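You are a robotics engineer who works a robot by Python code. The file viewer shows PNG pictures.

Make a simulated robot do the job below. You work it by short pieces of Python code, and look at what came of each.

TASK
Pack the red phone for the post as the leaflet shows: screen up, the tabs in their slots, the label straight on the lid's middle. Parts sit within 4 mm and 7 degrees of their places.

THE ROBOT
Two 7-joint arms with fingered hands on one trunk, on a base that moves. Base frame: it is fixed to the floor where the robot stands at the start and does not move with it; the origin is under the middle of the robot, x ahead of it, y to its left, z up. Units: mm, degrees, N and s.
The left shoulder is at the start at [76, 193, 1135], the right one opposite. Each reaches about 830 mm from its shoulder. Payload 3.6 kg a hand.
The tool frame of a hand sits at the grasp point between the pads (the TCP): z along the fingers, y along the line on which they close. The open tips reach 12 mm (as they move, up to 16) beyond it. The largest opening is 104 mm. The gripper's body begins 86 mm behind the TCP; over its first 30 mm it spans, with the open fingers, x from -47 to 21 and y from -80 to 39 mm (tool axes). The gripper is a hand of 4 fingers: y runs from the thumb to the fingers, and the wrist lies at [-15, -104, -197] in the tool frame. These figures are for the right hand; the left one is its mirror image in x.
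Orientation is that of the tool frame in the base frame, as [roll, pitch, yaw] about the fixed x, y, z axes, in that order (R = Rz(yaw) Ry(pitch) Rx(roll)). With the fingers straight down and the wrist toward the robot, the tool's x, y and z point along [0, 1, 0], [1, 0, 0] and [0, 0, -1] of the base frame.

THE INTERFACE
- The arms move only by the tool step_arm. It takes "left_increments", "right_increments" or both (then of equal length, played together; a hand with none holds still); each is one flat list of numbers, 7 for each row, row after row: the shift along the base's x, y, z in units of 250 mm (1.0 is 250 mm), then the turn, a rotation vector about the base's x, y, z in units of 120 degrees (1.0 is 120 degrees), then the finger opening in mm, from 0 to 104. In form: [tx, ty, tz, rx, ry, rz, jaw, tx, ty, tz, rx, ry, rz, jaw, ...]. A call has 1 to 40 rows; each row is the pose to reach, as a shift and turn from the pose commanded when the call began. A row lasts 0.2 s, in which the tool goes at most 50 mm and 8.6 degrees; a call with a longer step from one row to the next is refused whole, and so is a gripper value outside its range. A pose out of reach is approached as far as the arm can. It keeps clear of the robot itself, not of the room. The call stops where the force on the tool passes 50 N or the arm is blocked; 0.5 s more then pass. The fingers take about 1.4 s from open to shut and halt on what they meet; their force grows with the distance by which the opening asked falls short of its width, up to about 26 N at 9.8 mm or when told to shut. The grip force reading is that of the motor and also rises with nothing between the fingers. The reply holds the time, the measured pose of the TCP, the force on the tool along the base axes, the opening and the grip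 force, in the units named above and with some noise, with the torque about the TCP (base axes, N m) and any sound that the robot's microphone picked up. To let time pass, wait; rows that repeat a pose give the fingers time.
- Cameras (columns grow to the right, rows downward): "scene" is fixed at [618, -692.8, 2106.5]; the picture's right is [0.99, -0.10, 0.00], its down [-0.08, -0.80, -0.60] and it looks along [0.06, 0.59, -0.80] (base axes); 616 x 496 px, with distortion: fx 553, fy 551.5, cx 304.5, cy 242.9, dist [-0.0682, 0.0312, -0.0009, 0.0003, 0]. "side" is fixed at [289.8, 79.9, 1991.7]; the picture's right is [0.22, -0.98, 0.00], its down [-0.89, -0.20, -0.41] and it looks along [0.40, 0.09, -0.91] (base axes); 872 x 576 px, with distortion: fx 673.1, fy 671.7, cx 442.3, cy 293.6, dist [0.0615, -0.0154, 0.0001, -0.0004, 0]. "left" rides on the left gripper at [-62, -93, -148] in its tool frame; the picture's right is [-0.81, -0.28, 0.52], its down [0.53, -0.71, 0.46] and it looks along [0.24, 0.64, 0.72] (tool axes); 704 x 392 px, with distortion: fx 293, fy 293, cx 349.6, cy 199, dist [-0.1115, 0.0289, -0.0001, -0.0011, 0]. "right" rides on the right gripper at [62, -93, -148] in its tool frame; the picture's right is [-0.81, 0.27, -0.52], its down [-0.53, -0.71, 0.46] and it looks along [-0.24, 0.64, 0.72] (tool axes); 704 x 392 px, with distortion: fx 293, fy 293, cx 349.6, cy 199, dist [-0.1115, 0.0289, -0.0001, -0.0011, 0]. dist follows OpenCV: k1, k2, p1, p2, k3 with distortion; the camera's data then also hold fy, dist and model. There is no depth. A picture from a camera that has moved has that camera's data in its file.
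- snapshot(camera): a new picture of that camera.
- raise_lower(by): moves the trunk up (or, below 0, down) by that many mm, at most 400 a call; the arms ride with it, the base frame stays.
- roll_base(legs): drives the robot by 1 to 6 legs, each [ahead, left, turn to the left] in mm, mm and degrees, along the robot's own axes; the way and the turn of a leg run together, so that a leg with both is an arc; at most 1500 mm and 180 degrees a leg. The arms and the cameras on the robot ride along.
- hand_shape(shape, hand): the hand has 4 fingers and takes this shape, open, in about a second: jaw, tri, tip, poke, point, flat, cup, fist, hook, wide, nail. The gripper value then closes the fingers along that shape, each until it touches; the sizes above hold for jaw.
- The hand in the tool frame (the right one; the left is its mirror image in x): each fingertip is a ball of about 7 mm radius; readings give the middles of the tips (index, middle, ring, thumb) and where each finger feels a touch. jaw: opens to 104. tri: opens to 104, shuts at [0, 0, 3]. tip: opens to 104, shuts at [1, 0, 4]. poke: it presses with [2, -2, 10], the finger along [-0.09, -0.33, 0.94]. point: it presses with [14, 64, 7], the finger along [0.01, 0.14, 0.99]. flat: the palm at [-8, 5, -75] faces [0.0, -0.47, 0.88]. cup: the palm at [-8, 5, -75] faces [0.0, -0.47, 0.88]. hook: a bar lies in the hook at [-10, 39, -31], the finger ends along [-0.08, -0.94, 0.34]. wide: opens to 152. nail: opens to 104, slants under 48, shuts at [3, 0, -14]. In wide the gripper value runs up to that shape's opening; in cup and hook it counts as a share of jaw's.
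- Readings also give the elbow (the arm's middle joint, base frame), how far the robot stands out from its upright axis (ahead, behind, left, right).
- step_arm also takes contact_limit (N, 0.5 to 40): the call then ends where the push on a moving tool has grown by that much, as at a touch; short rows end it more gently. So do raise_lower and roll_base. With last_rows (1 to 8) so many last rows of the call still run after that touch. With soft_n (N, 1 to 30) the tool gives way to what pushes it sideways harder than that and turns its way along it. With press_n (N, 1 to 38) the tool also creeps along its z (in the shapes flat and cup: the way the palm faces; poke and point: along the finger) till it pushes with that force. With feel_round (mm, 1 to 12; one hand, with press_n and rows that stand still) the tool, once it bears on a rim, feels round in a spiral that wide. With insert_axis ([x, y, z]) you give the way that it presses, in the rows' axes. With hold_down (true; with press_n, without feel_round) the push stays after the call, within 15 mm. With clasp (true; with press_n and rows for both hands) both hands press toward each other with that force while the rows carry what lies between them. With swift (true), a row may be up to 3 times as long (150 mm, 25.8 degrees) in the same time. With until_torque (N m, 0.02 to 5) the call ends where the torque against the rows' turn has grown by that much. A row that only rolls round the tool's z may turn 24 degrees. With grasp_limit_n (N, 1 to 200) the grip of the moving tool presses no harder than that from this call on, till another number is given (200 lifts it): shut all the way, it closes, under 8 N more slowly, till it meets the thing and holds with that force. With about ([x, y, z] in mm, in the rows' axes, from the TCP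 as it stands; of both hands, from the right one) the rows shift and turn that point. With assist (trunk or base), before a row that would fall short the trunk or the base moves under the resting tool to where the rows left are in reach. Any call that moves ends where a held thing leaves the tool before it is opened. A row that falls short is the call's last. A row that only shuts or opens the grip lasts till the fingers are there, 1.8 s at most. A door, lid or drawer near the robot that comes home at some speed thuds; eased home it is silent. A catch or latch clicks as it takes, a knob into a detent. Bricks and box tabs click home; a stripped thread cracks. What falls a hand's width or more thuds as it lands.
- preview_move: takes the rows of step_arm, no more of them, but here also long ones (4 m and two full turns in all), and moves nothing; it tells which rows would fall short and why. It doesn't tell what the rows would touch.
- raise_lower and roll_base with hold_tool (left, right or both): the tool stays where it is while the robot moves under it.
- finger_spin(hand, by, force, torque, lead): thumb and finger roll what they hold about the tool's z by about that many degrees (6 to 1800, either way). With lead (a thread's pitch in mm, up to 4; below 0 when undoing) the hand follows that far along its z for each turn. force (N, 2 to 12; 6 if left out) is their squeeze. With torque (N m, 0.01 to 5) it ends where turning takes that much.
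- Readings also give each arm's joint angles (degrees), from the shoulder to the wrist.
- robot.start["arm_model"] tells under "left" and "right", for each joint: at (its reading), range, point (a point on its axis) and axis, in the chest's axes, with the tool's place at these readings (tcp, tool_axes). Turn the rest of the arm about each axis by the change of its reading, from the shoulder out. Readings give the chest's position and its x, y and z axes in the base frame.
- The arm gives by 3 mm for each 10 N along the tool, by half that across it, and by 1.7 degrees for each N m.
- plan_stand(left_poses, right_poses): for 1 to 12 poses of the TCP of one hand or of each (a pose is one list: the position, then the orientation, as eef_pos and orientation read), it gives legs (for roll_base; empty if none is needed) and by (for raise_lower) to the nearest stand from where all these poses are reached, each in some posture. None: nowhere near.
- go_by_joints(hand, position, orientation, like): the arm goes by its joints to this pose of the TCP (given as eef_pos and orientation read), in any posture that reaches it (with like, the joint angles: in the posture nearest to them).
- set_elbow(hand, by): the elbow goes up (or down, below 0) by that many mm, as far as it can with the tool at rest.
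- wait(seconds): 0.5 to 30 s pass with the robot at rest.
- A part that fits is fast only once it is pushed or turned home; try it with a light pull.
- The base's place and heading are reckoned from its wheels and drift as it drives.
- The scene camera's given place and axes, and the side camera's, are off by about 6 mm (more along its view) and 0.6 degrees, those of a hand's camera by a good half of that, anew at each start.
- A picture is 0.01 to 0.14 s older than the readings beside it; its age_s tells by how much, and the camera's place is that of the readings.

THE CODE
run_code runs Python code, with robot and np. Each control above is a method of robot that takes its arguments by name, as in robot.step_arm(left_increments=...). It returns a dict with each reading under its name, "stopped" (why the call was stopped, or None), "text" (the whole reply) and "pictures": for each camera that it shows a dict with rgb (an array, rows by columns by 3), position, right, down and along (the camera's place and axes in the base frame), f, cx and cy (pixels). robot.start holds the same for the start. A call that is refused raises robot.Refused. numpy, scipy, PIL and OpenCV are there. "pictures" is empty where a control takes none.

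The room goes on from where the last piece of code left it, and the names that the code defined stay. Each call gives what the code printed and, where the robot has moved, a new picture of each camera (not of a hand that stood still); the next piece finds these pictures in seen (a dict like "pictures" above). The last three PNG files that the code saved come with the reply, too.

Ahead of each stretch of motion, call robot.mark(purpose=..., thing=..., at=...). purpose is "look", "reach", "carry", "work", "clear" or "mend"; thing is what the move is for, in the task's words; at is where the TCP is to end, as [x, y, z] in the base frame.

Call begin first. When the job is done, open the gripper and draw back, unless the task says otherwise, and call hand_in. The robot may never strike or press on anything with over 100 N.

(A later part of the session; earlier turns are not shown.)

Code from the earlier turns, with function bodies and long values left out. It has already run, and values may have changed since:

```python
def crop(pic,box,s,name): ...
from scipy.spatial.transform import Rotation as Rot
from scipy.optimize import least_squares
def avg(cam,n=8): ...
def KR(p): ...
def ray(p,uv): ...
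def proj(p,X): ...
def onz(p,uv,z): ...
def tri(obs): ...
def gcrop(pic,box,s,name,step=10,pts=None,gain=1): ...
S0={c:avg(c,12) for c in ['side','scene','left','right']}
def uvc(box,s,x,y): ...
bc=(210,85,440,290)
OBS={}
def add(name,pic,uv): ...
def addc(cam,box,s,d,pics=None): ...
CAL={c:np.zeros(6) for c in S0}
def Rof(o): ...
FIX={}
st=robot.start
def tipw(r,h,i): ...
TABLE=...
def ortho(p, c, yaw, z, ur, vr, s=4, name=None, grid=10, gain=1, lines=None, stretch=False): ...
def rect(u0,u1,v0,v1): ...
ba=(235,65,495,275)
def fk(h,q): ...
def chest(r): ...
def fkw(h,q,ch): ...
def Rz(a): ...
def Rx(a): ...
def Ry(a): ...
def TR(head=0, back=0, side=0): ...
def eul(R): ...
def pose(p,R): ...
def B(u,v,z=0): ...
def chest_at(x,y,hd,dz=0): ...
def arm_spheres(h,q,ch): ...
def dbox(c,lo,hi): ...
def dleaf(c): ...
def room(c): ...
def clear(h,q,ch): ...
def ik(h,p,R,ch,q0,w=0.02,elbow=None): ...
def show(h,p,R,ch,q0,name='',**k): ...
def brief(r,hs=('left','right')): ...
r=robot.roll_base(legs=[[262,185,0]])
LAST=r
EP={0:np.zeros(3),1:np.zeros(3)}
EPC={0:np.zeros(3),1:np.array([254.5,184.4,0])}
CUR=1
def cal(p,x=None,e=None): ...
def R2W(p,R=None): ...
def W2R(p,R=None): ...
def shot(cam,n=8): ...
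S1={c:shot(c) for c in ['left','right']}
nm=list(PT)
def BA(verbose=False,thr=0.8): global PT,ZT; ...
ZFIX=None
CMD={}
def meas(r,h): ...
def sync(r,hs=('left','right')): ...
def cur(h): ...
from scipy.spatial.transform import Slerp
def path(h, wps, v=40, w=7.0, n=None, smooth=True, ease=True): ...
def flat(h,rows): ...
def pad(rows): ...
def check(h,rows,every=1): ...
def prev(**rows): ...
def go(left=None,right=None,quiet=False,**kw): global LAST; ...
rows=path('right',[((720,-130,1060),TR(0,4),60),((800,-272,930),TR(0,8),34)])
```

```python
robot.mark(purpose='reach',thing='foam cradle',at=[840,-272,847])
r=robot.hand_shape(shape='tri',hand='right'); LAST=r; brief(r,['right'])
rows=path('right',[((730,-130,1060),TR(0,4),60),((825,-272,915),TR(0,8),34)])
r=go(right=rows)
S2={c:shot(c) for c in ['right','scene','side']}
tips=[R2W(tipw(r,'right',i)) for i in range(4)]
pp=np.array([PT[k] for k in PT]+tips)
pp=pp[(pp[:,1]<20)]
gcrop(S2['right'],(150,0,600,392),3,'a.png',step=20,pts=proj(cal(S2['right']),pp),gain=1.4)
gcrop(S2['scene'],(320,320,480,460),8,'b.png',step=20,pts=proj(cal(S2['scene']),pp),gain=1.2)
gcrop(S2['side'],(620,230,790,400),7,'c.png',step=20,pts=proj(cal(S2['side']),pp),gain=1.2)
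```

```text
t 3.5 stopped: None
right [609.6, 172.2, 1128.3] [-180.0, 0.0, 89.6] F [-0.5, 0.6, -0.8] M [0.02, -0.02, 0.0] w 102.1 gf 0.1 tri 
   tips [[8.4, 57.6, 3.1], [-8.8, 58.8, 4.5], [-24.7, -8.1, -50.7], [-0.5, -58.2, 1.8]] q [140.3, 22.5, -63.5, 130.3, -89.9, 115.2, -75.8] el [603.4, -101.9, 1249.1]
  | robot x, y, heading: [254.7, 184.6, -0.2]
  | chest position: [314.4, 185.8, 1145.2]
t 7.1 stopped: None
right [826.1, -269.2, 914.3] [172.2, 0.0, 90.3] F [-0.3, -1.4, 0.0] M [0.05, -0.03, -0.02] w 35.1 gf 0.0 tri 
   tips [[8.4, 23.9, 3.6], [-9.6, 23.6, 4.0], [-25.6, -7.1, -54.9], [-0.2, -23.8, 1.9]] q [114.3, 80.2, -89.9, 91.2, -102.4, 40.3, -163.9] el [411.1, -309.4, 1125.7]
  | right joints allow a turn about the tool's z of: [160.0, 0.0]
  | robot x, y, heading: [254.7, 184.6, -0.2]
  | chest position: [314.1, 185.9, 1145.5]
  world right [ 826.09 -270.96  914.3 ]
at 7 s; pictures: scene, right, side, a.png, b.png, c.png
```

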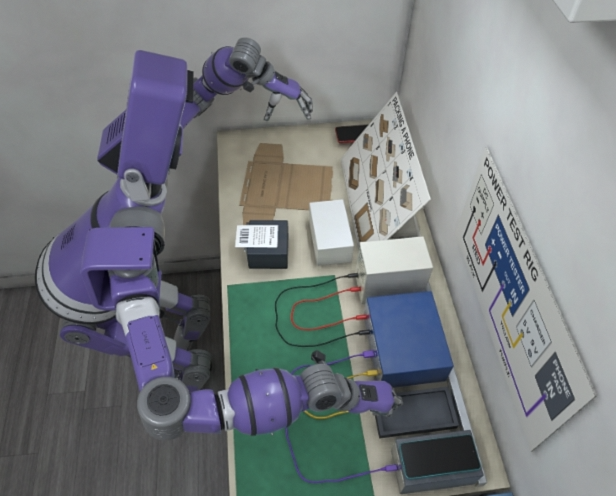

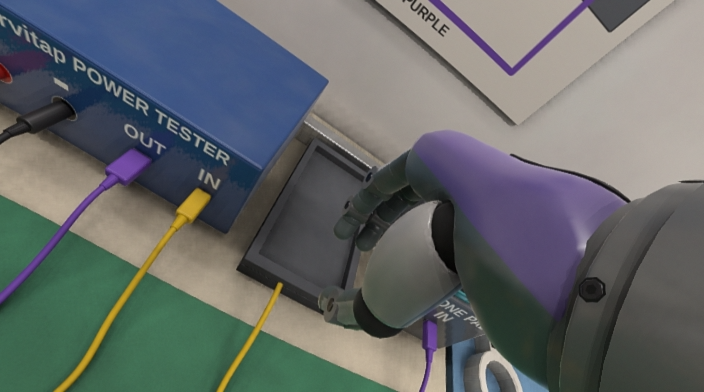

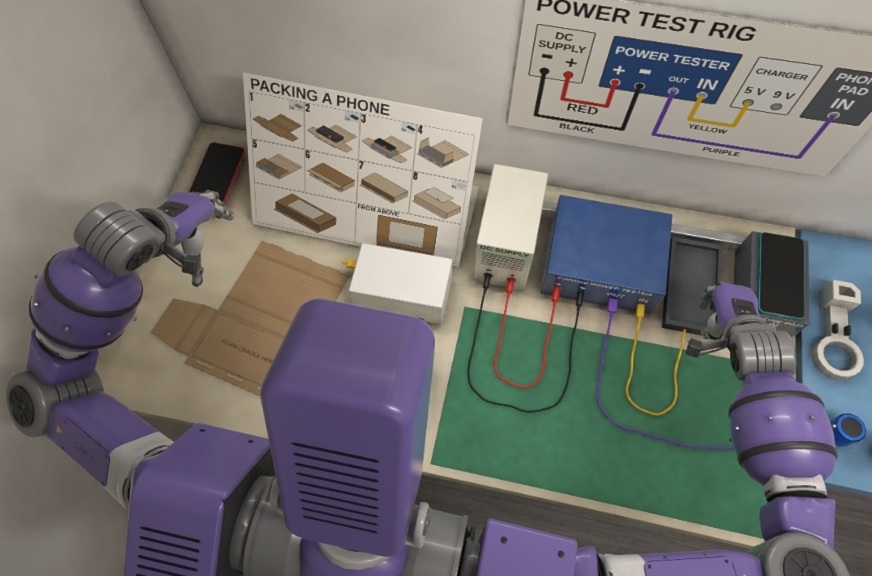

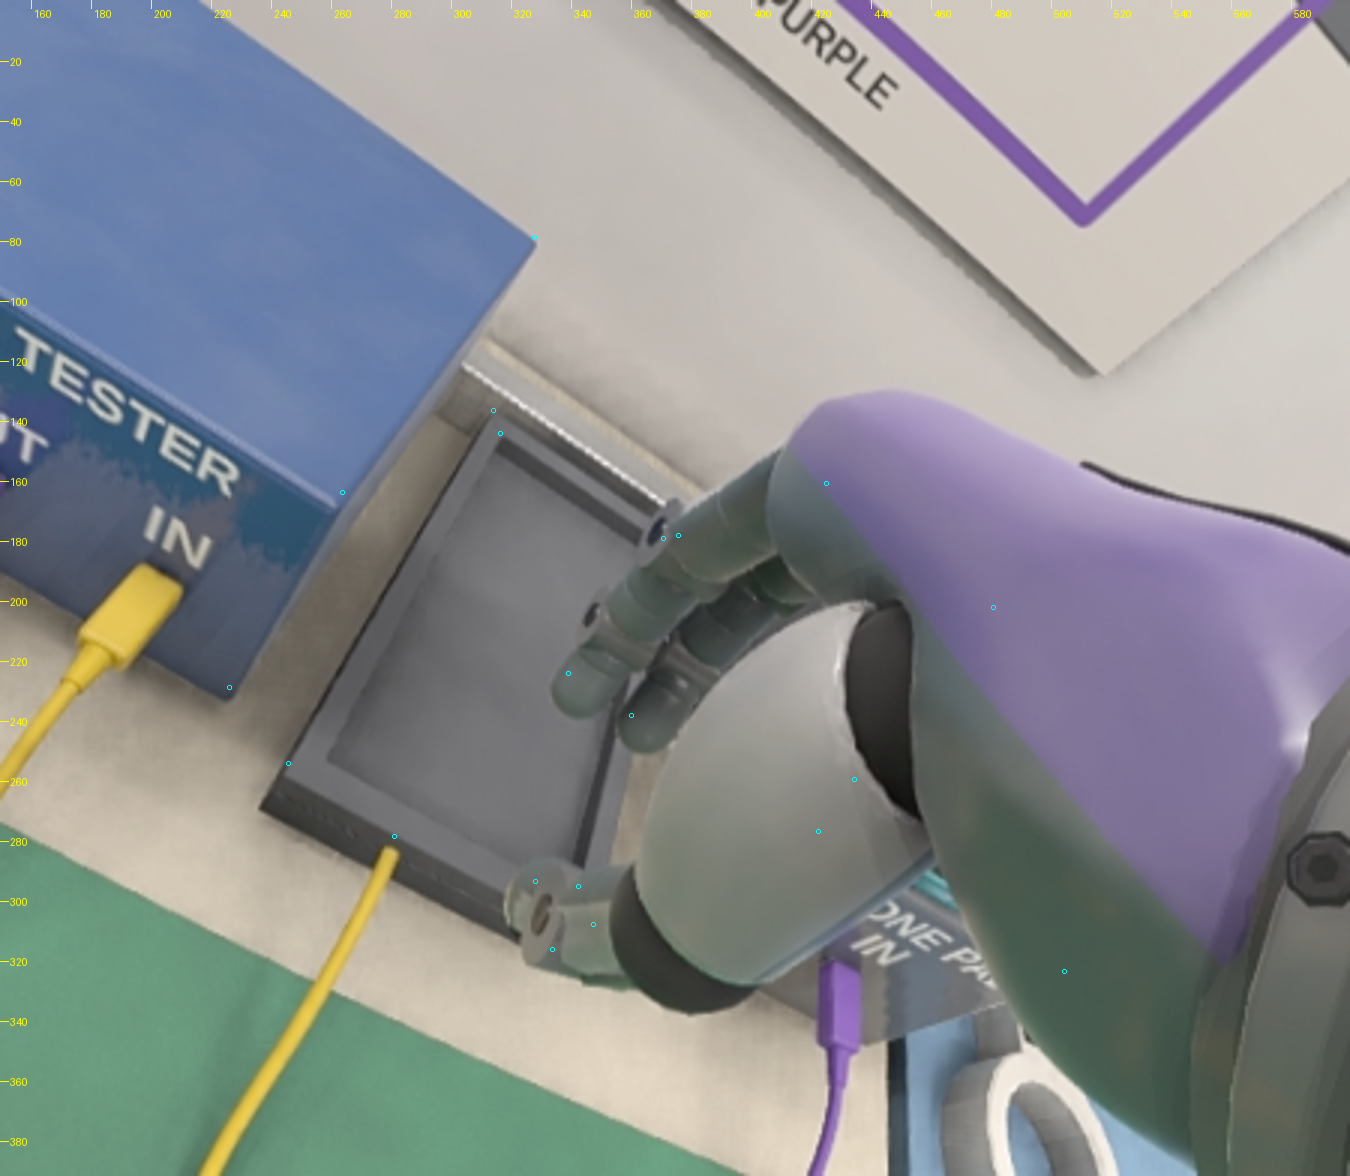

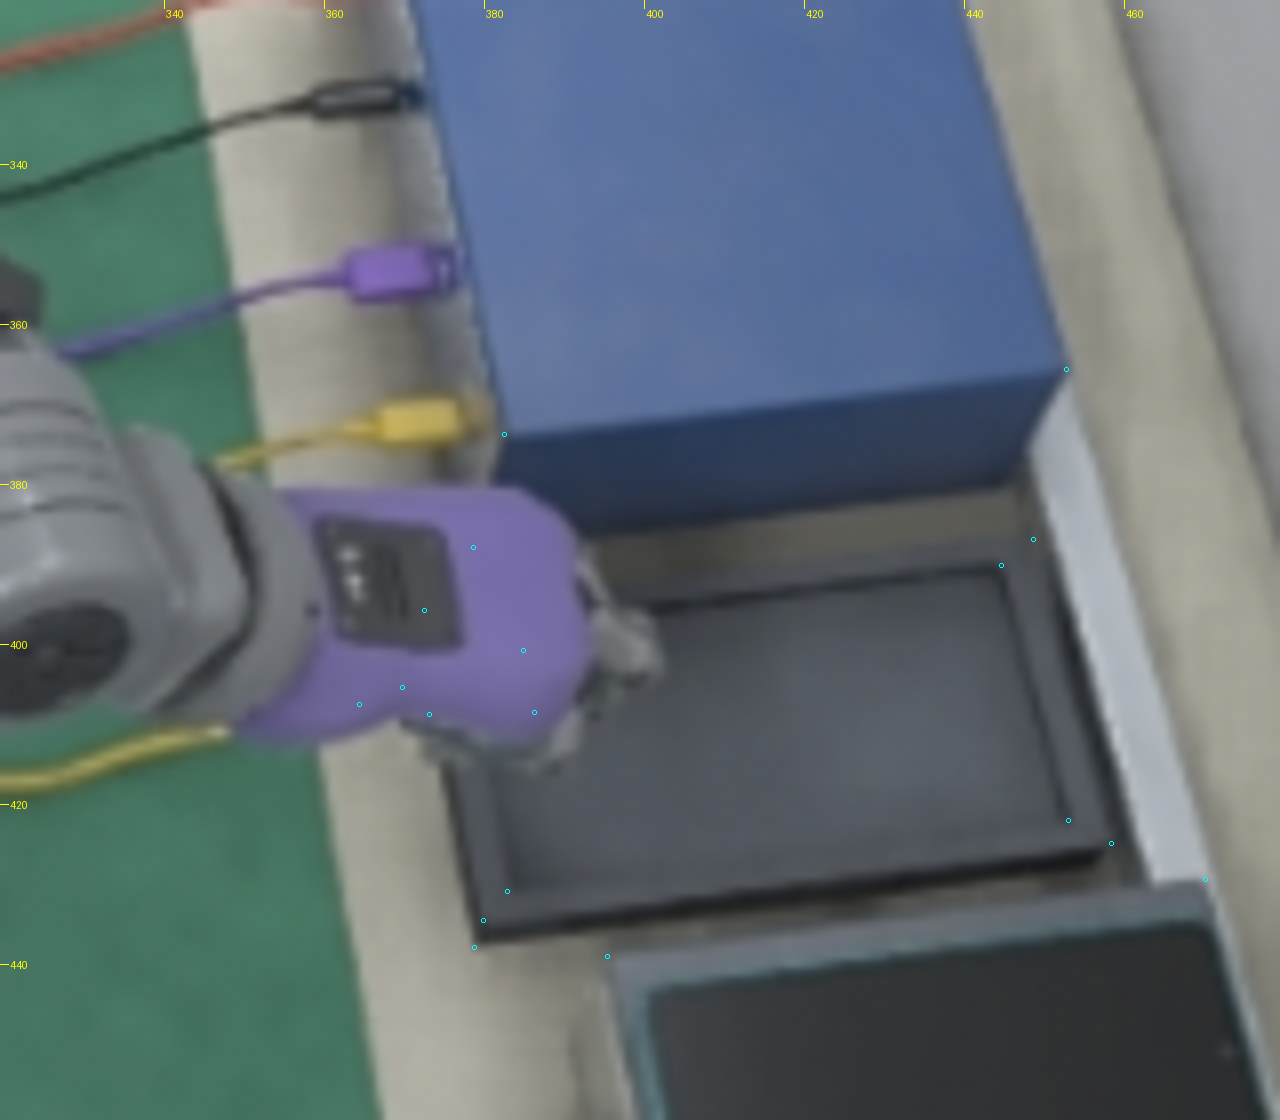

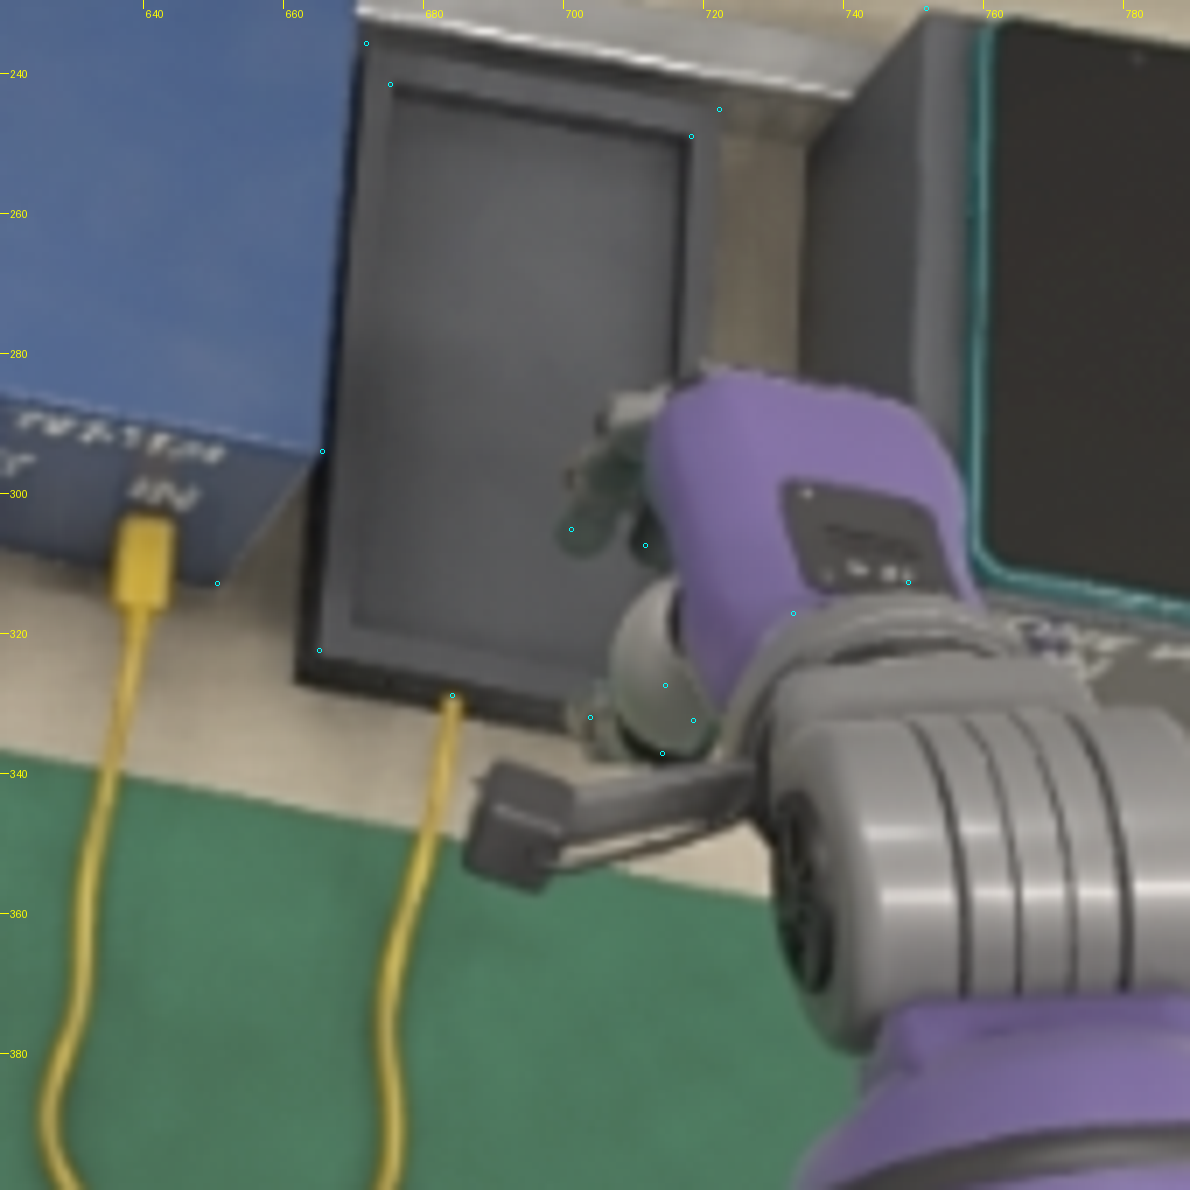

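```python
gcrop(S2['right'],(225,180,385,330),8,'a.png',step=10,gain=1.7)
gcrop(S0['right'],(330,160,420,240),10,'b.png',step=10,gain=1.7)
gcrop(S0['left'],(280,150,370,230),10,'c.png',step=10,gain=1.7)
```

```text
at 7 s; pictures: a.png, b.png, c.png
```

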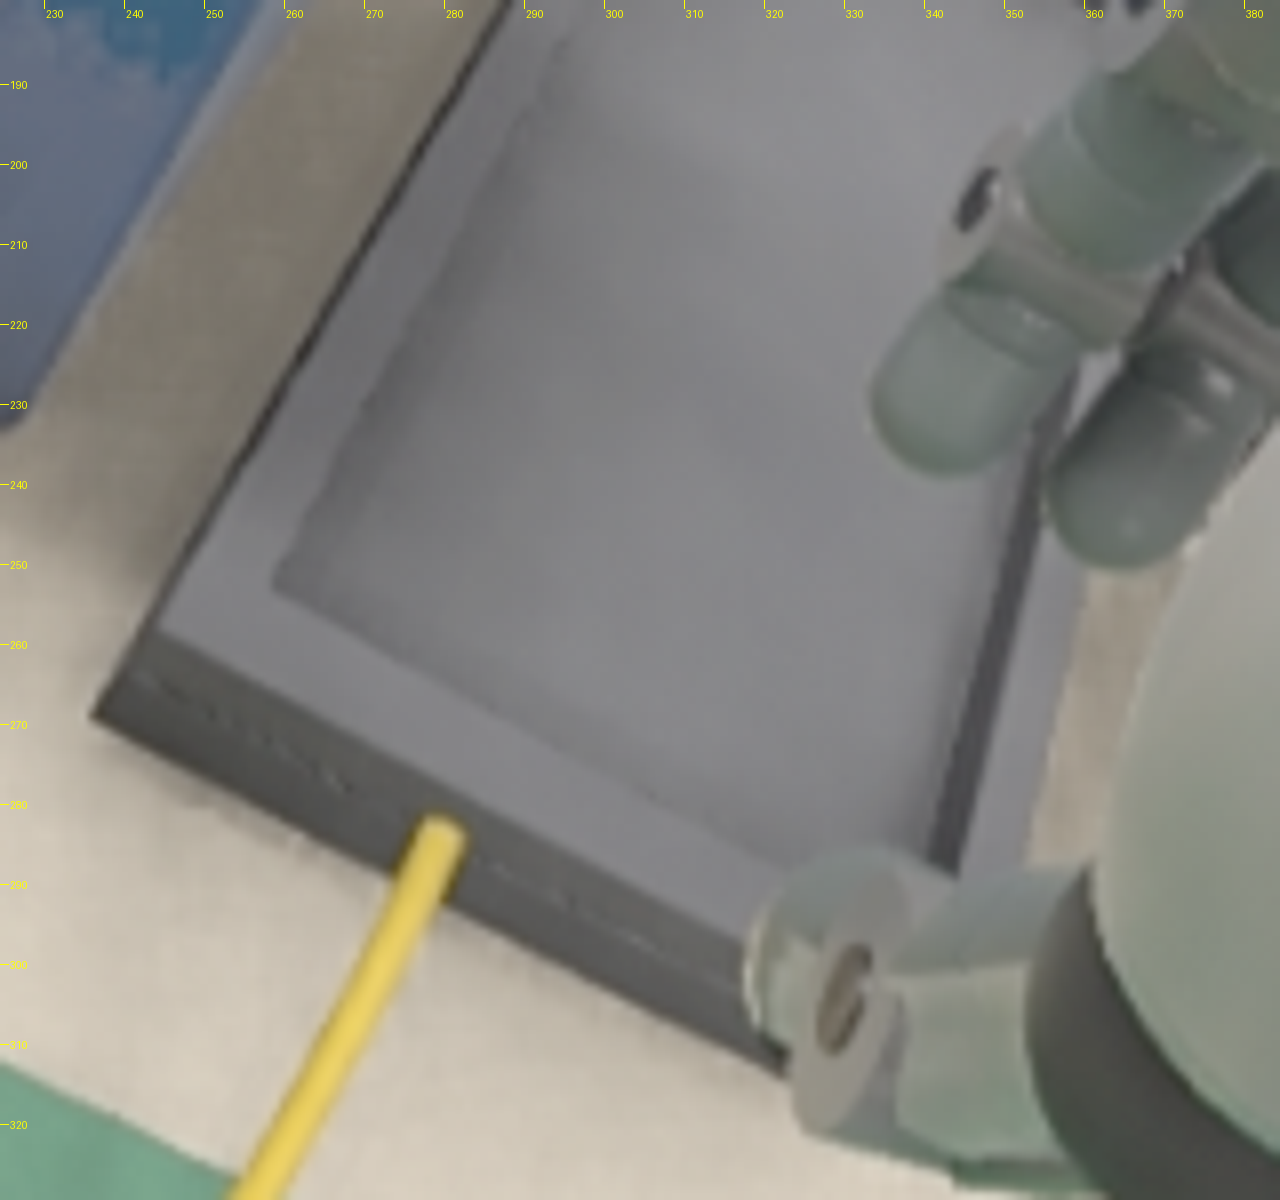

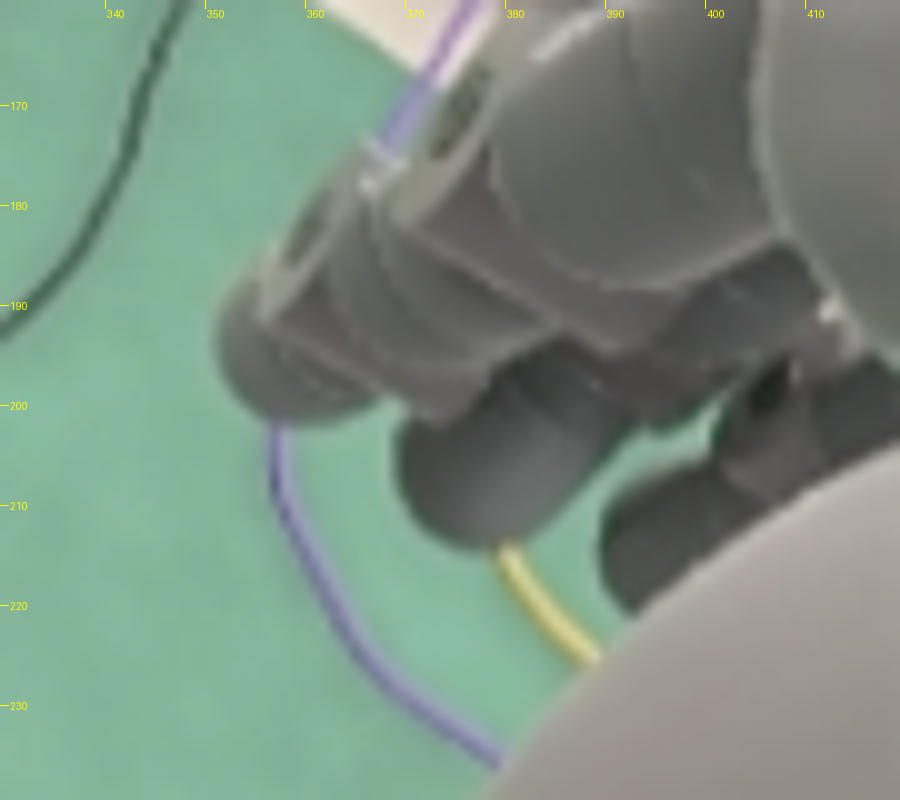

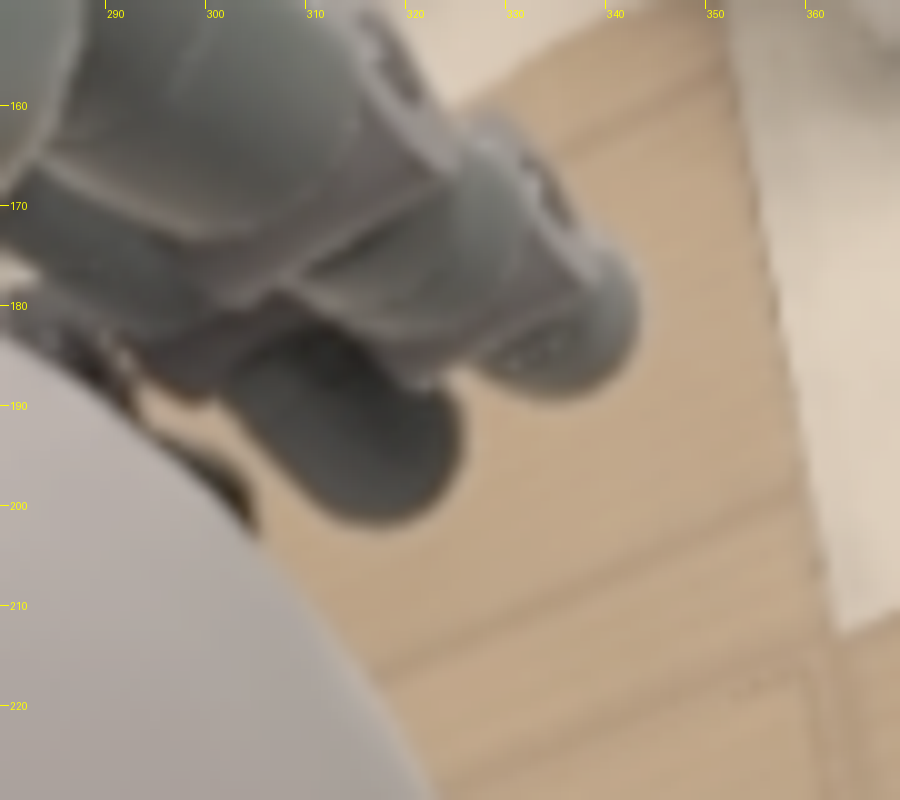

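```python
TIPO=[]
def camtool(p,h,t):
    # a point given in the tool frame -> base reading frame, from the picture's own camera pose
    return p['toolR']@np.array(t)+p['toolp']
def meanpose(h,n=8):
    rs=[robot.snapshot(camera=h) for _ in range(n)]
    return np.mean([r[h+'_eef_pos'] for r in rs],0),Rot.from_matrix([Rof(r[h+'_orientation']) for r in rs]).mean().as_matrix(),rs
# camera pose in the tool frame, from a single reading
MOUNT={}
for h in ['left','right']:
    ps=[];Rs=[]
    for _ in range(10):
        r=robot.snapshot(camera=h); p=r['pictures'][h]; R=Rof(r[h+'_orientation'])
        ps.append(R.T@(p['position']-np.array(r[h+'_eef_pos']))); Rs.append(KR(p)[1]@R)
    MOUNT[h]=(np.mean(ps,0),Rot.from_matrix(Rs).mean().as_matrix()); print(h,MOUNT[h],np.std(ps,0))
def toolpic(h):
    q=dict(S0[h]); q['position']=MOUNT[h][0]; q['right'],q['down'],q['along']=MOUNT[h][1]; q['ep']=0; q['sig']=0.7; return q
TP={h:toolpic(h) for h in MOUNT}
def addtip(name,h,t,uv): add(name,TP[h],uv); FIX[name]=(np.array(t,float),0.4)
addtip('t1','right',LAST['right_fingertips'][0],(342.6,229.5)); addtip('t2','right',LAST['right_fingertips'][1],(364.7,241.3))
addtip('t3','right',st['right_fingertips'][0],(359.5,193.8)); addtip('t4','right',st['right_fingertips'][1],(377.6,206.0))
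addtip('t5','left',st['left_fingertips'][0],(335.1,181.5)); addtip('t6','left',st['left_fingertips'][1],(317.4,193.9))
addc('right',(225,180,385,330),8,{'cr_nl':(156,627),'yend':(442,822),'cr_nlb':(90,716),'pk_nl':(270,587)},S2)
addc('right',(150,0,600,392),3,{'bl_fr':(537,243),'bl_nr':(337,510),'bl_nrb':(228,702),'pk_fl':(503,440),'cr_fl':(494,418)},S2)
addc('side',(620,200,830,370),6,{'cr_nlb':(251,766),'pk_nl':(300,715)})
addc('scene',(340,360,510,496),7,{'pk_nl':(262,270)})
S1['right']['sig']=1.0;S1['left']['sig']=0.7
BA()
for k in ['cr_nl','cr_nlb','pk_nl','pk_fl','cr_nr','cr_fl','cr_fr','inR','inL','inRn','inLn','yend']: print(k,PT[k])
print(meas(LAST,'right')[0])
_=ortho(S2['right'],(0,0),0,846,(800,1060),(-370,-170),5,'a.png',grid=10,gain=1.5)
```

```text
Traceback (most recent call last):
  File "code15", line 14, in <module>
    r=robot.snapshot(camera=h); p=r['pictures'][h]; R=Rof(r[h+'_orientation'])
                                                          ~^^^^^^^^^^^^^^^^^^
KeyError: 'left_orientation'
at 7 s; pictures: none, as the robot has not moved
```

```python
print(r['text'], r.keys())
MOUNT={}
for h in ['left','right']:
    p=st['pictures'][h]; R=Rof(st[h+'_orientation'])
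    MOUNT[h]=(R.T@(p['position']-np.array(st[h+'_eef_pos'])),KR(p)[1]@R); print(h,MOUNT[h])
p=LAST['pictures']['right'];R=Rof(LAST['right_orientation']); print(R.T@(p['position']-np.array(LAST['right_eef_pos'])),KR(p)[1]@R)
print(S2['right']['position'],p['position'],S0['right']['position'],st['pictures']['right']['position'])
```

```text
taken dict_keys(['stopped', 'text', 'taken', 'pictures'])
left (array([ -60.76,  -92.3 , -147.99]), array([[-0.81, -0.28,  0.52],
       [ 0.53, -0.71,  0.46],
       [ 0.24,  0.65,  0.72]]))
right (array([  62.7,  -93.6, -145.8]), array([[-0.81,  0.28, -0.52],
       [-0.53, -0.71,  0.45],
       [-0.24,  0.64,  0.73]]))
Traceback (most recent call last):
  File "code16", line 7, in <module>
    p=LAST['pictures']['right'];R=Rof(LAST['right_orientation']); print(R.T@(p['position']-np.array(LAST['right_eef_pos'])),KR(p)[1]@R)
      ~~~~~~~~~~~~~~~~^^^^^^^^^
KeyError: 'right'
at 7 s; pictures: none, as the robot has not moved
```

```python
print(LAST['pictures'].keys())
for h in ['left','right']:
    ps=[robot.snapshot(camera=h)['pictures'][h] for _ in range(5)]
    print(np.array([np.r_[p['position'],p['along']*100,p['right']*100] for p in ps]))
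print(S0['right']['position'],st['pictures']['right']['position'],S0['left']['position'],st['pictures']['left']['position'])
print(S1['right']['position'],S1['left']['position'])
R=Rof(LAST['right_orientation']);p=S2['right']; print(R.T@(p['position']-np.array(LAST['right_eef_pos'])),KR(p)[1]@R)
```

```text
dict_keys([])
[[ 610.3   472.5  1215.9    64.53   24.12  -72.49  -27.95  -80.86  -51.79]
 [ 610.3   472.5  1215.9    64.53   24.12  -72.49  -27.95  -80.86  -51.79]
 [ 610.3   472.5  1215.9    64.53   24.12  -72.49  -27.95  -80.86  -51.79]
 [ 610.3   472.5  1215.9    64.53   24.12  -72.49  -27.95  -80.86  -51.79]
 [ 610.3   472.5  1215.9    64.53   24.12  -72.49  -27.95  -80.86  -51.79]]
[[ 713.3  -207.4  1048.3    73.74  -24.02  -63.13   20.7   -80.94   54.96]
 [ 713.3  -207.4  1048.3    73.74  -24.02  -63.13   20.7   -80.94   54.96]
 [ 713.3  -207.4  1048.3    73.74  -24.02  -63.13   20.7   -80.94   54.96]
 [ 713.3  -207.4  1048.3    73.74  -24.02  -63.13   20.7   -80.94   54.96]
 [ 713.3  -207.4  1048.3    73.74  -24.02  -63.13   20.7   -80.94   54.96]]
[ 261.5   49.4 1273.1] [ 261.5   49.4 1273.1] [ 355.5  289.7 1215.9] [ 355.5  289.7 1215.9]
[ 517.1  236.1 1275.3] [ 610.8  472.5 1215.5]
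[  62.39  -93.25 -148.02] [[-0.81  0.28 -0.52]
 [-0.53 -0.71  0.45]
 [-0.24  0.64  0.73]]
at 7 s; pictures: none, as the robot has not moved
```

```python
Rm=KR(S2['right'])[1]@Rof(LAST['right_orientation'])
Rm2=MOUNT['right'][1]; Rl=MOUNT['left'][1]*[1,1,1]
print(Rm.round(4),Rm2.round(4),Rl.round(4))
MOUNT={'right':(np.array([62.2,-93,-147.8]),Rm2),'left':(np.array([-62.2,-93,-147.8]),Rl)}
def toolpic(h):
    q=dict(S0[h]); q['position']=MOUNT[h][0]; q['right'],q['down'],q['along']=MOUNT[h][1]; q['ep']=0; q['sig']=0.7; q['tool']=True; return q
TP={h:toolpic(h) for h in MOUNT}
def addtip(name,h,t,uv): add(name,TP[h],uv); FIX[name]=(np.array(t,float),0.4)
addtip('t1','right',LAST['right_fingertips'][0],(342.6,229.5)); addtip('t2','right',LAST['right_fingertips'][1],(364.7,241.3))
addtip('t3','right',st['right_fingertips'][0],(359.5,193.8)); addtip('t4','right',st['right_fingertips'][1],(377.6,206.0))
addtip('t5','left',st['left_fingertips'][0],(335.1,181.5)); addtip('t6','left',st['left_fingertips'][1],(317.4,193.9))
addc('right',(225,180,385,330),8,{'cr_nl':(156,627),'yend':(442,822),'cr_nlb':(90,716),'pk_nl':(270,587)},S2)
addc('right',(150,0,600,392),3,{'bl_fr':(537,243),'bl_nr':(337,510),'bl_nrb':(228,702),'pk_fl':(503,440),'cr_fl':(494,418)},S2)
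addc('side',(620,200,830,370),6,{'cr_nlb':(251,766),'pk_nl':(300,715)})
addc('scene',(340,360,510,496),7,{'pk_nl':(262,270)})
def cal(p,x=None,e=None,d=None):
    if p.get('done'): return p
    x=CAL[p['cam']] if x is None else x
    d=p.get('d',np.zeros(6)) if d is None else d
    x=x+d
    K,R=KR(p); q=dict(p); q['done']=True
    pos=np.array(p['position'])+R.T@x[:3]
    R2=Rot.from_rotvec(np.radians(x[3:])).as_matrix()@R
    ep=p.get('ep',0); e=EP[ep] if e is None else e
    Z=Rz(e[2]); q['position']=Z@(pos-EPC[ep])+EPC[ep]+[e[0],e[1],0]; R2=R2@Z.T
    q['right'],q['down'],q['along']=R2
    return q
def fproj(p,X):
    K,R=KR(p); q=(X-p['position'])@R.T; x=q[...,0]/q[...,2];y=q[...,1]/q[...,2]
    k1,k2,p1,p2,k3=p['dist']; r2=x*x+y*y; f=1+k1*r2+k2*r2*r2
    return np.stack([(x*f+2*p1*x*y+p2*(r2+2*x*x))*K[0,0]+K[0,2],(y*f+p1*(r2+2*y*y)+2*p2*x*y)*K[1,1]+K[1,2]],-1)
def BA(verbose=False,thr=0.8):
    global PT,ZT
    names=[k for k in OBS if len(OBS[k])>1 or k in FIX]
    cams=list(CAL); eps=[e for e in EP if e>0]
    groups={}
    for i,k in enumerate(names):
        for p,uv in OBS[k]:
            g=groups.setdefault(id(p),[p,[],[]]); g[1].append(i); g[2].append(uv)
    hp=[g[0] for g in groups.values() if g[0]['cam'] in('left','right') and not g[0].get('tool')]
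    n1=24+3*len(eps); n0=n1+6*len(hp); hid={id(p):i for i,p in enumerate(hp)}
    X0=[FIX[k][0] if k in FIX else tri([(cal(p),uv) for p,uv in OBS[k]])[0] for k in names]
    x0=np.r_[np.concatenate([CAL[c] for c in cams]),np.concatenate([EP[e] for e in eps]),np.zeros(6*len(hp)),np.ravel(X0),823]
    def res(x):
        C={c:x[6*i:6*i+6] for i,c in enumerate(cams)}; E={e:x[24+3*i:27+3*i] for i,e in enumerate(eps)};E[0]=np.zeros(3)
        D=x[n1:n0].reshape(-1,6); X=x[n0:-1].reshape(-1,3); r=[]
        for p,ii,uv in groups.values():
            d=D[hid[id(p)]] if id(p) in hid else np.zeros(6)
            r.append(((fproj(cal(p,C[p['cam']],E[p.get('ep',0)],d),X[ii])-np.array(uv))/p.get('sig',0.4)).ravel())
        for c in cams:
            s=np.array([3.5,3.5,6,.35,.35,.35]) if c in('side','scene') else np.array([2.5,2.5,3.5,.25,.25,.25])
            r.append(C[c]/s)
        r.append((D/[.7,.7,.7,.07,.07,.07]).ravel())
        for e in eps: r.append(E[e]/[8,8,.8])
        for i,k in enumerate(names):
            if k in TABLE: r.append([(X[i,2]-x[-1])/0.7])
            if k in FIX: r.append((X[i]-FIX[k][0])/FIX[k][1])
        if ZFIX: r.append([(x[-1]-ZFIX)/0.3])
        return np.concatenate(r)
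    s=least_squares(res,x0,loss='soft_l1',f_scale=2)
    for i,c in enumerate(cams): CAL[c]=s.x[6*i:6*i+6]
    for i,e in enumerate(eps): EP[e]=s.x[24+3*i:27+3*i]
    for i,p in enumerate(hp): p['d']=s.x[n1+6*i:n1+6*i+6]
    PT=dict(zip(names,s.x[n0:-1].reshape(-1,3))); ZT=s.x[-1]
    print({c:CAL[c] for c in cams},EP,'ZT',ZT); print(s.x[n1:n0].reshape(-1,6))
    for k in names:
        e=[(p['cam'][:2],*np.round(proj(cal(p),PT[k])-uv,1).tolist()) for p,uv in OBS[k]]
        if verbose or max(max(abs(a[1]),abs(a[2])) for a in e)>thr: print(k,PT[k].round(1),e)
BA()
for k in ['cr_nl','cr_nlb','pk_nl','pk_fl','cr_nr','cr_fl','cr_fr','inR','inL','inRn','inLn','yend']: print(k,PT[k])
print(meas(LAST,'right')[0])
_=ortho(S2['right'],(0,0),0,845,(800,1060),(-370,-170),5,'a.png',grid=10,gain=1.5)
```

```text
[[-0.81  0.28 -0.52]
 [-0.53 -0.71  0.45]
 [-0.24  0.64  0.73]] [[-0.81  0.28 -0.52]
 [-0.53 -0.71  0.45]
 [-0.24  0.64  0.72]] [[-0.81 -0.28  0.52]
 [ 0.53 -0.71  0.46]
 [ 0.24  0.65  0.72]]
{'side': array([-0.42,  3.27,  1.11, -0.6 , -0.17,  0.13]), 'scene': array([ 0.52, -2.59,  0.66, -0.01, -0.25, -0.02]), 'left': array([ 0.56,  2.95,  6.66,  0.32, -0.29, -0.13]), 'right': array([ 2.35, -5.13,  2.84, -0.11,  0.1 , -0.07])} {0: array([0., 0., 0.]), 1: array([ 0.47, -2.42,  0.01])} ZT 822.3963146288215
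[[ 0.41  0.37  0.07  0.05 -0.04  0.03]
 [ 0.56 -0.81 -0.43 -0.05 -0.05 -0.08]
 [-0.58  0.04  0.09 -0.02  0.02 -0.04]
 [ 0.07  0.56  0.69  0.07  0.01  0.05]
 [-0.04  0.15 -0.15 -0.01  0.03  0.02]]
white_nl [747.2 347.6 902.6] [('si', 0.1, 0.3), ('sc', -0.1, -0.1), ('le', -1.3, 0.2), ('ri', 0.1, -0.1), ('le', -0.1, -0.1), ('ri', 0.4, 0.7)]
white_fl [845.2 349.9 903.6] [('si', 0.4, -0.1), ('sc', 0.1, -0.2), ('le', -0.5, 1.0), ('ri', -0.1, 0.1), ('le', 0.2, -0.2), ('ri', 0.1, 0.0)]
cr_nl [ 836.51 -220.62  842.29]
cr_nlb [ 835.16 -220.26  822.61]
pk_nl [ 845.62 -228.03  843.58]
pk_fl [1011.36 -226.79  842.34]
cr_nr [ 836.51 -315.3   844.78]
cr_fl [1023.78 -219.46  840.23]
cr_fr [1021.95 -313.7   843.04]
inR [652.55 405.69 822.86]
inL [689.02 595.33 822.38]
inRn [555.21 425.45 822.31]
inLn [592.27 614.68 822.28]
yend [ 822.97 -249.93  860.7 ]
[ 826.68 -271.47  914.3 ]
at 7 s; pictures: a.png
```

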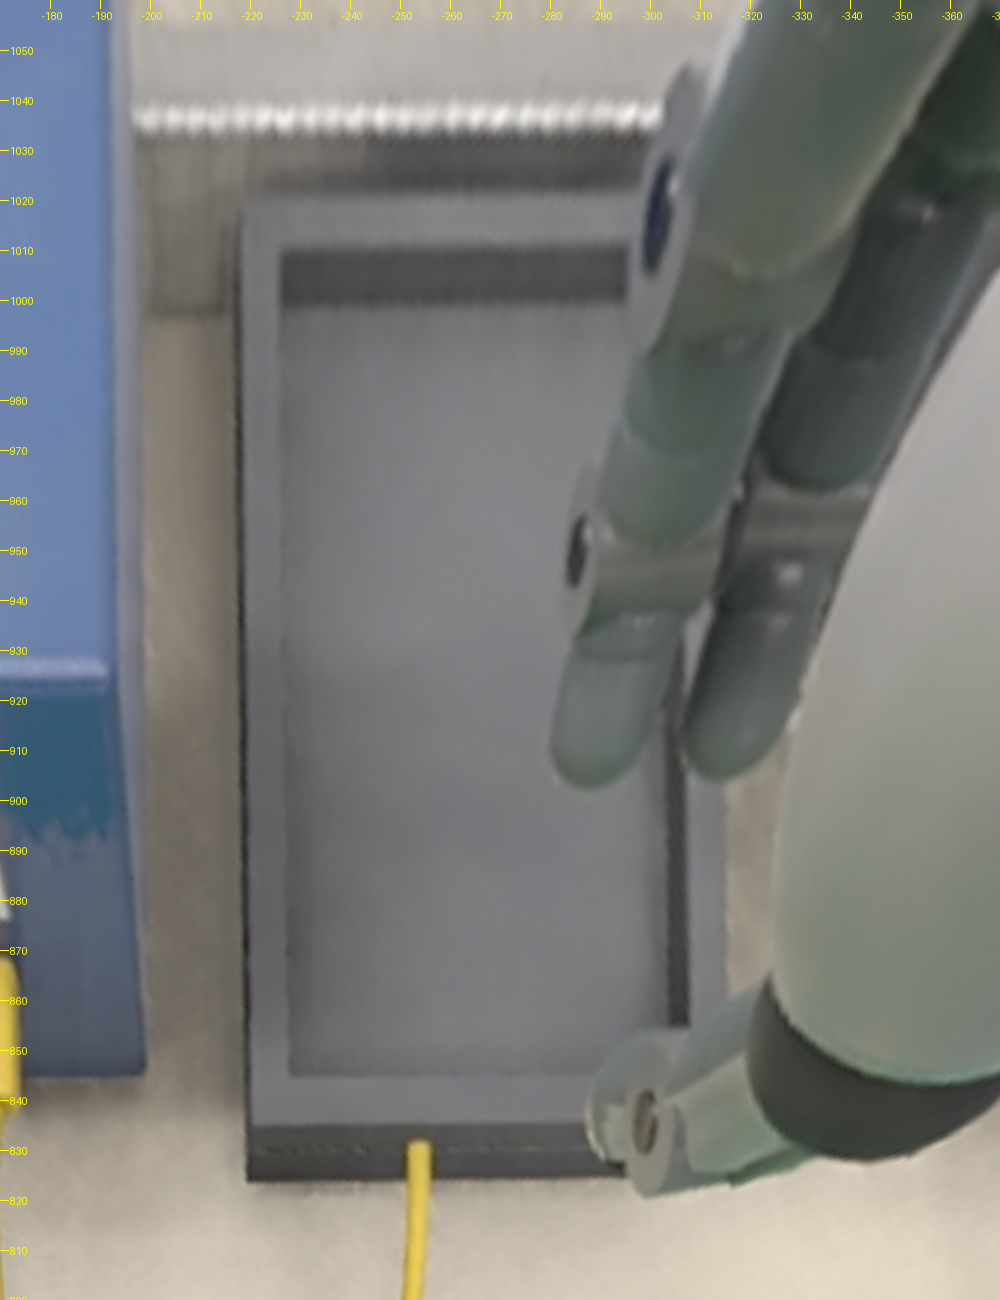

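```python
Rc=TR(0.3,8)
rows=path('right',[((839,-269,872),Rc,30),((840.3,-269,853),Rc,28)],v=22)
r=go(right=rows,quiet=True); print(r['stopped'],meas(r,'right')[0],r['right_wrist_force'])
rows=path('right',[((840.3,-269,839),Rc,28)],v=2.5,ease=False)
r=go(right=rows,contact_limit=2.5)
S3=shot('right'); gcrop(S3,(200,130,480,392),4.5,'a.png',step=20,gain=1.6)
```

```text
None [ 839.38 -269.27  852.3 ] [0.3, -0.3, -0.1]
t 10.2 stopped: stopped in row 6 (right hand): the force on the tool changed by as much as was asked; the commanded pose now lies on the row's line, as far along as the tool got
right [839.7, -267.5, 843.0] [172.1, 0.0, 90.3] F [0.1, 0.3, 0.7] M [-0.03, -0.05, 0.01] w 28.4 gf 0.1 tri 
   tips [[9.3, 21.6, 4.5], [-8.6, 21.2, 4.3], [-25.6, -7.1, -54.9], [0.0, -22.0, 4.0]] q [105.9, 75.2, -92.1, 84.8, -105.8, 29.8, -161.5] el [435.7, -301.7, 1107.9]
  | right_touch: [-, [-12.4, 19.2, 13.2], -, -]
  | right joints allow a turn about the tool's z of: [150.0, 0.0]
  | robot x, y, heading: [254.7, 184.6, -0.2]
  | chest position: [314.1, 185.9, 1145.5]
  | stopped in row 6 (right hand): the force on the tool changed by as much as was asked; the commanded pose now lies on the row's line, as far along as the tool got
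  world right [ 840.28 -269.77  843.  ]
at 10 s; pictures: scene, right, side, a.png
```

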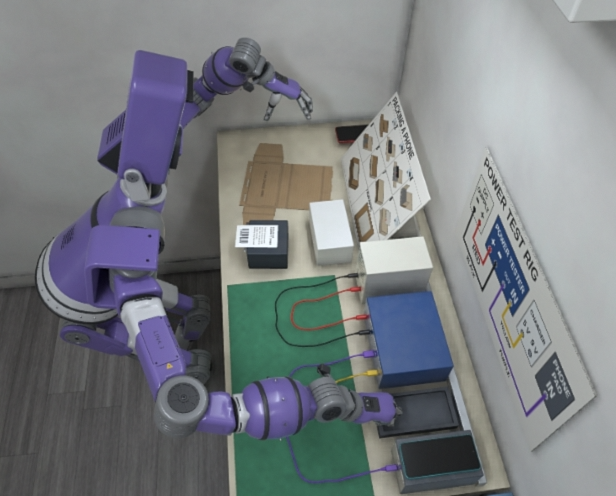

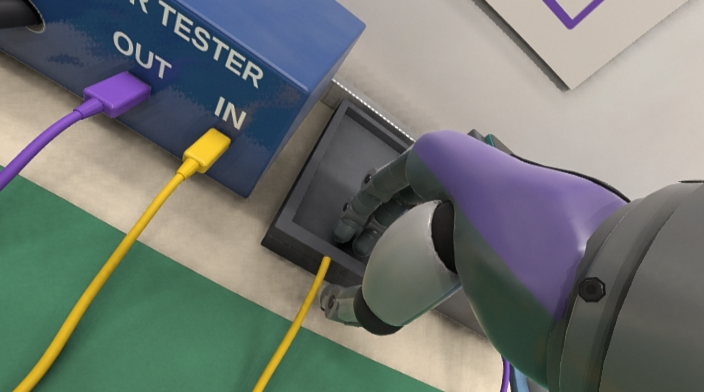

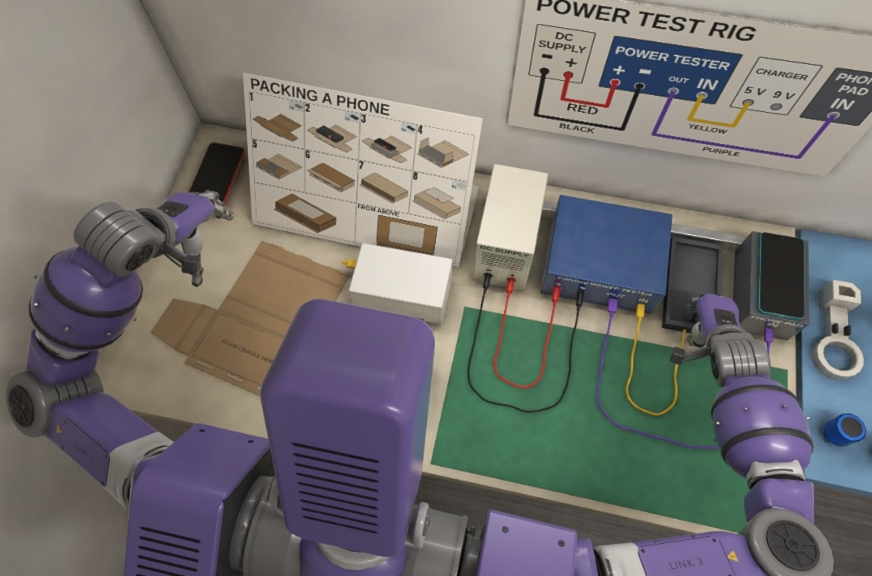

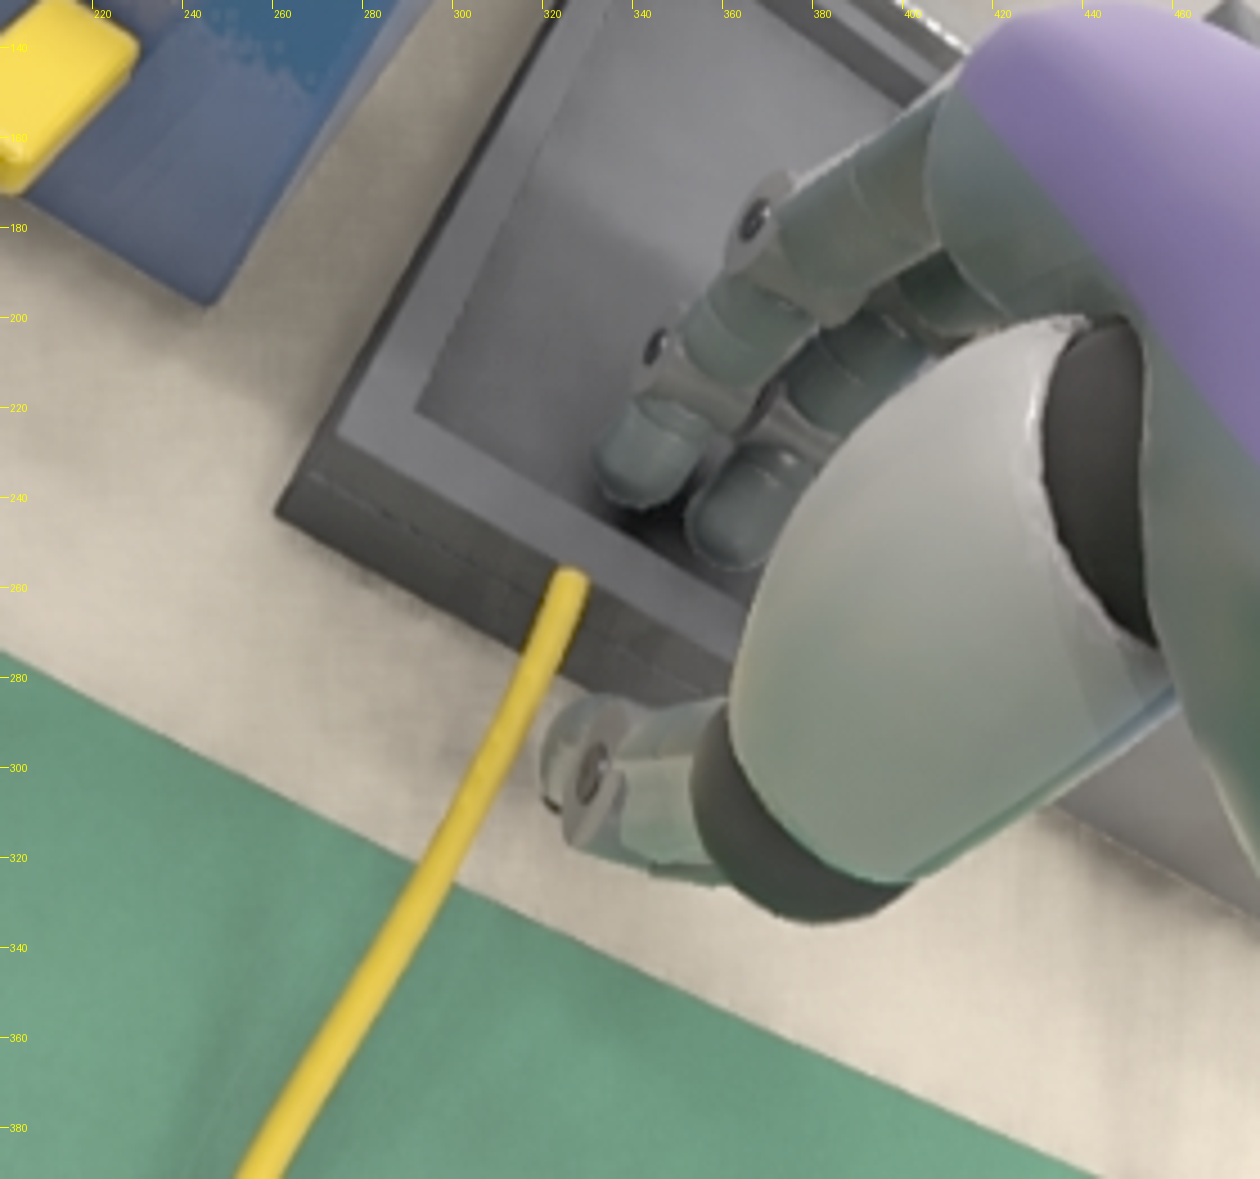

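```python
p,_=cur('right')
rows=[(np.array([840.3,-269.3,844.3]),Rc,20.),(np.array([840.3,-269.3,844.5]),Rc,0.),(np.array([840.3,-269.3,844.5]),Rc,0.)]
r=go(right=rows,grasp_limit_n=12)
S4=shot('right',4); gcrop(S4,(200,60,480,340),4,'a.png',step=20,gain=1.6)
```

```text
t 12.9 stopped: None
right [839.2, -267.3, 844.4] [172.1, 0.0, 90.3] F [0.9, 0.0, 0.1] M [0.0, 0.01, -0.01] w 11.1 gf 11.9 tri 
   tips [[8.0, 12.3, 3.5], [-8.3, 10.7, 2.1], [-25.2, -6.6, -62.6], [0.6, -9.1, 2.0]] q [106.0, 75.3, -92.0, 85.1, -105.8, 30.0, -161.5] el [432.7, -301.5, 1105.9]
  | right_touch: [[9.3, 6.9, 3.5], [-7.7, 6.2, 1.6], -, [-0.3, -2.9, 3.8]]
  | right joints allow a turn about the tool's z of: [150.0, 0.0]
  | robot x, y, heading: [254.7, 184.6, -0.2]
  | chest position: [314.3, 185.7, 1145.5]
  world right [ 839.78 -269.57  844.4 ]
at 13 s; pictures: scene, right, side, a.png
```

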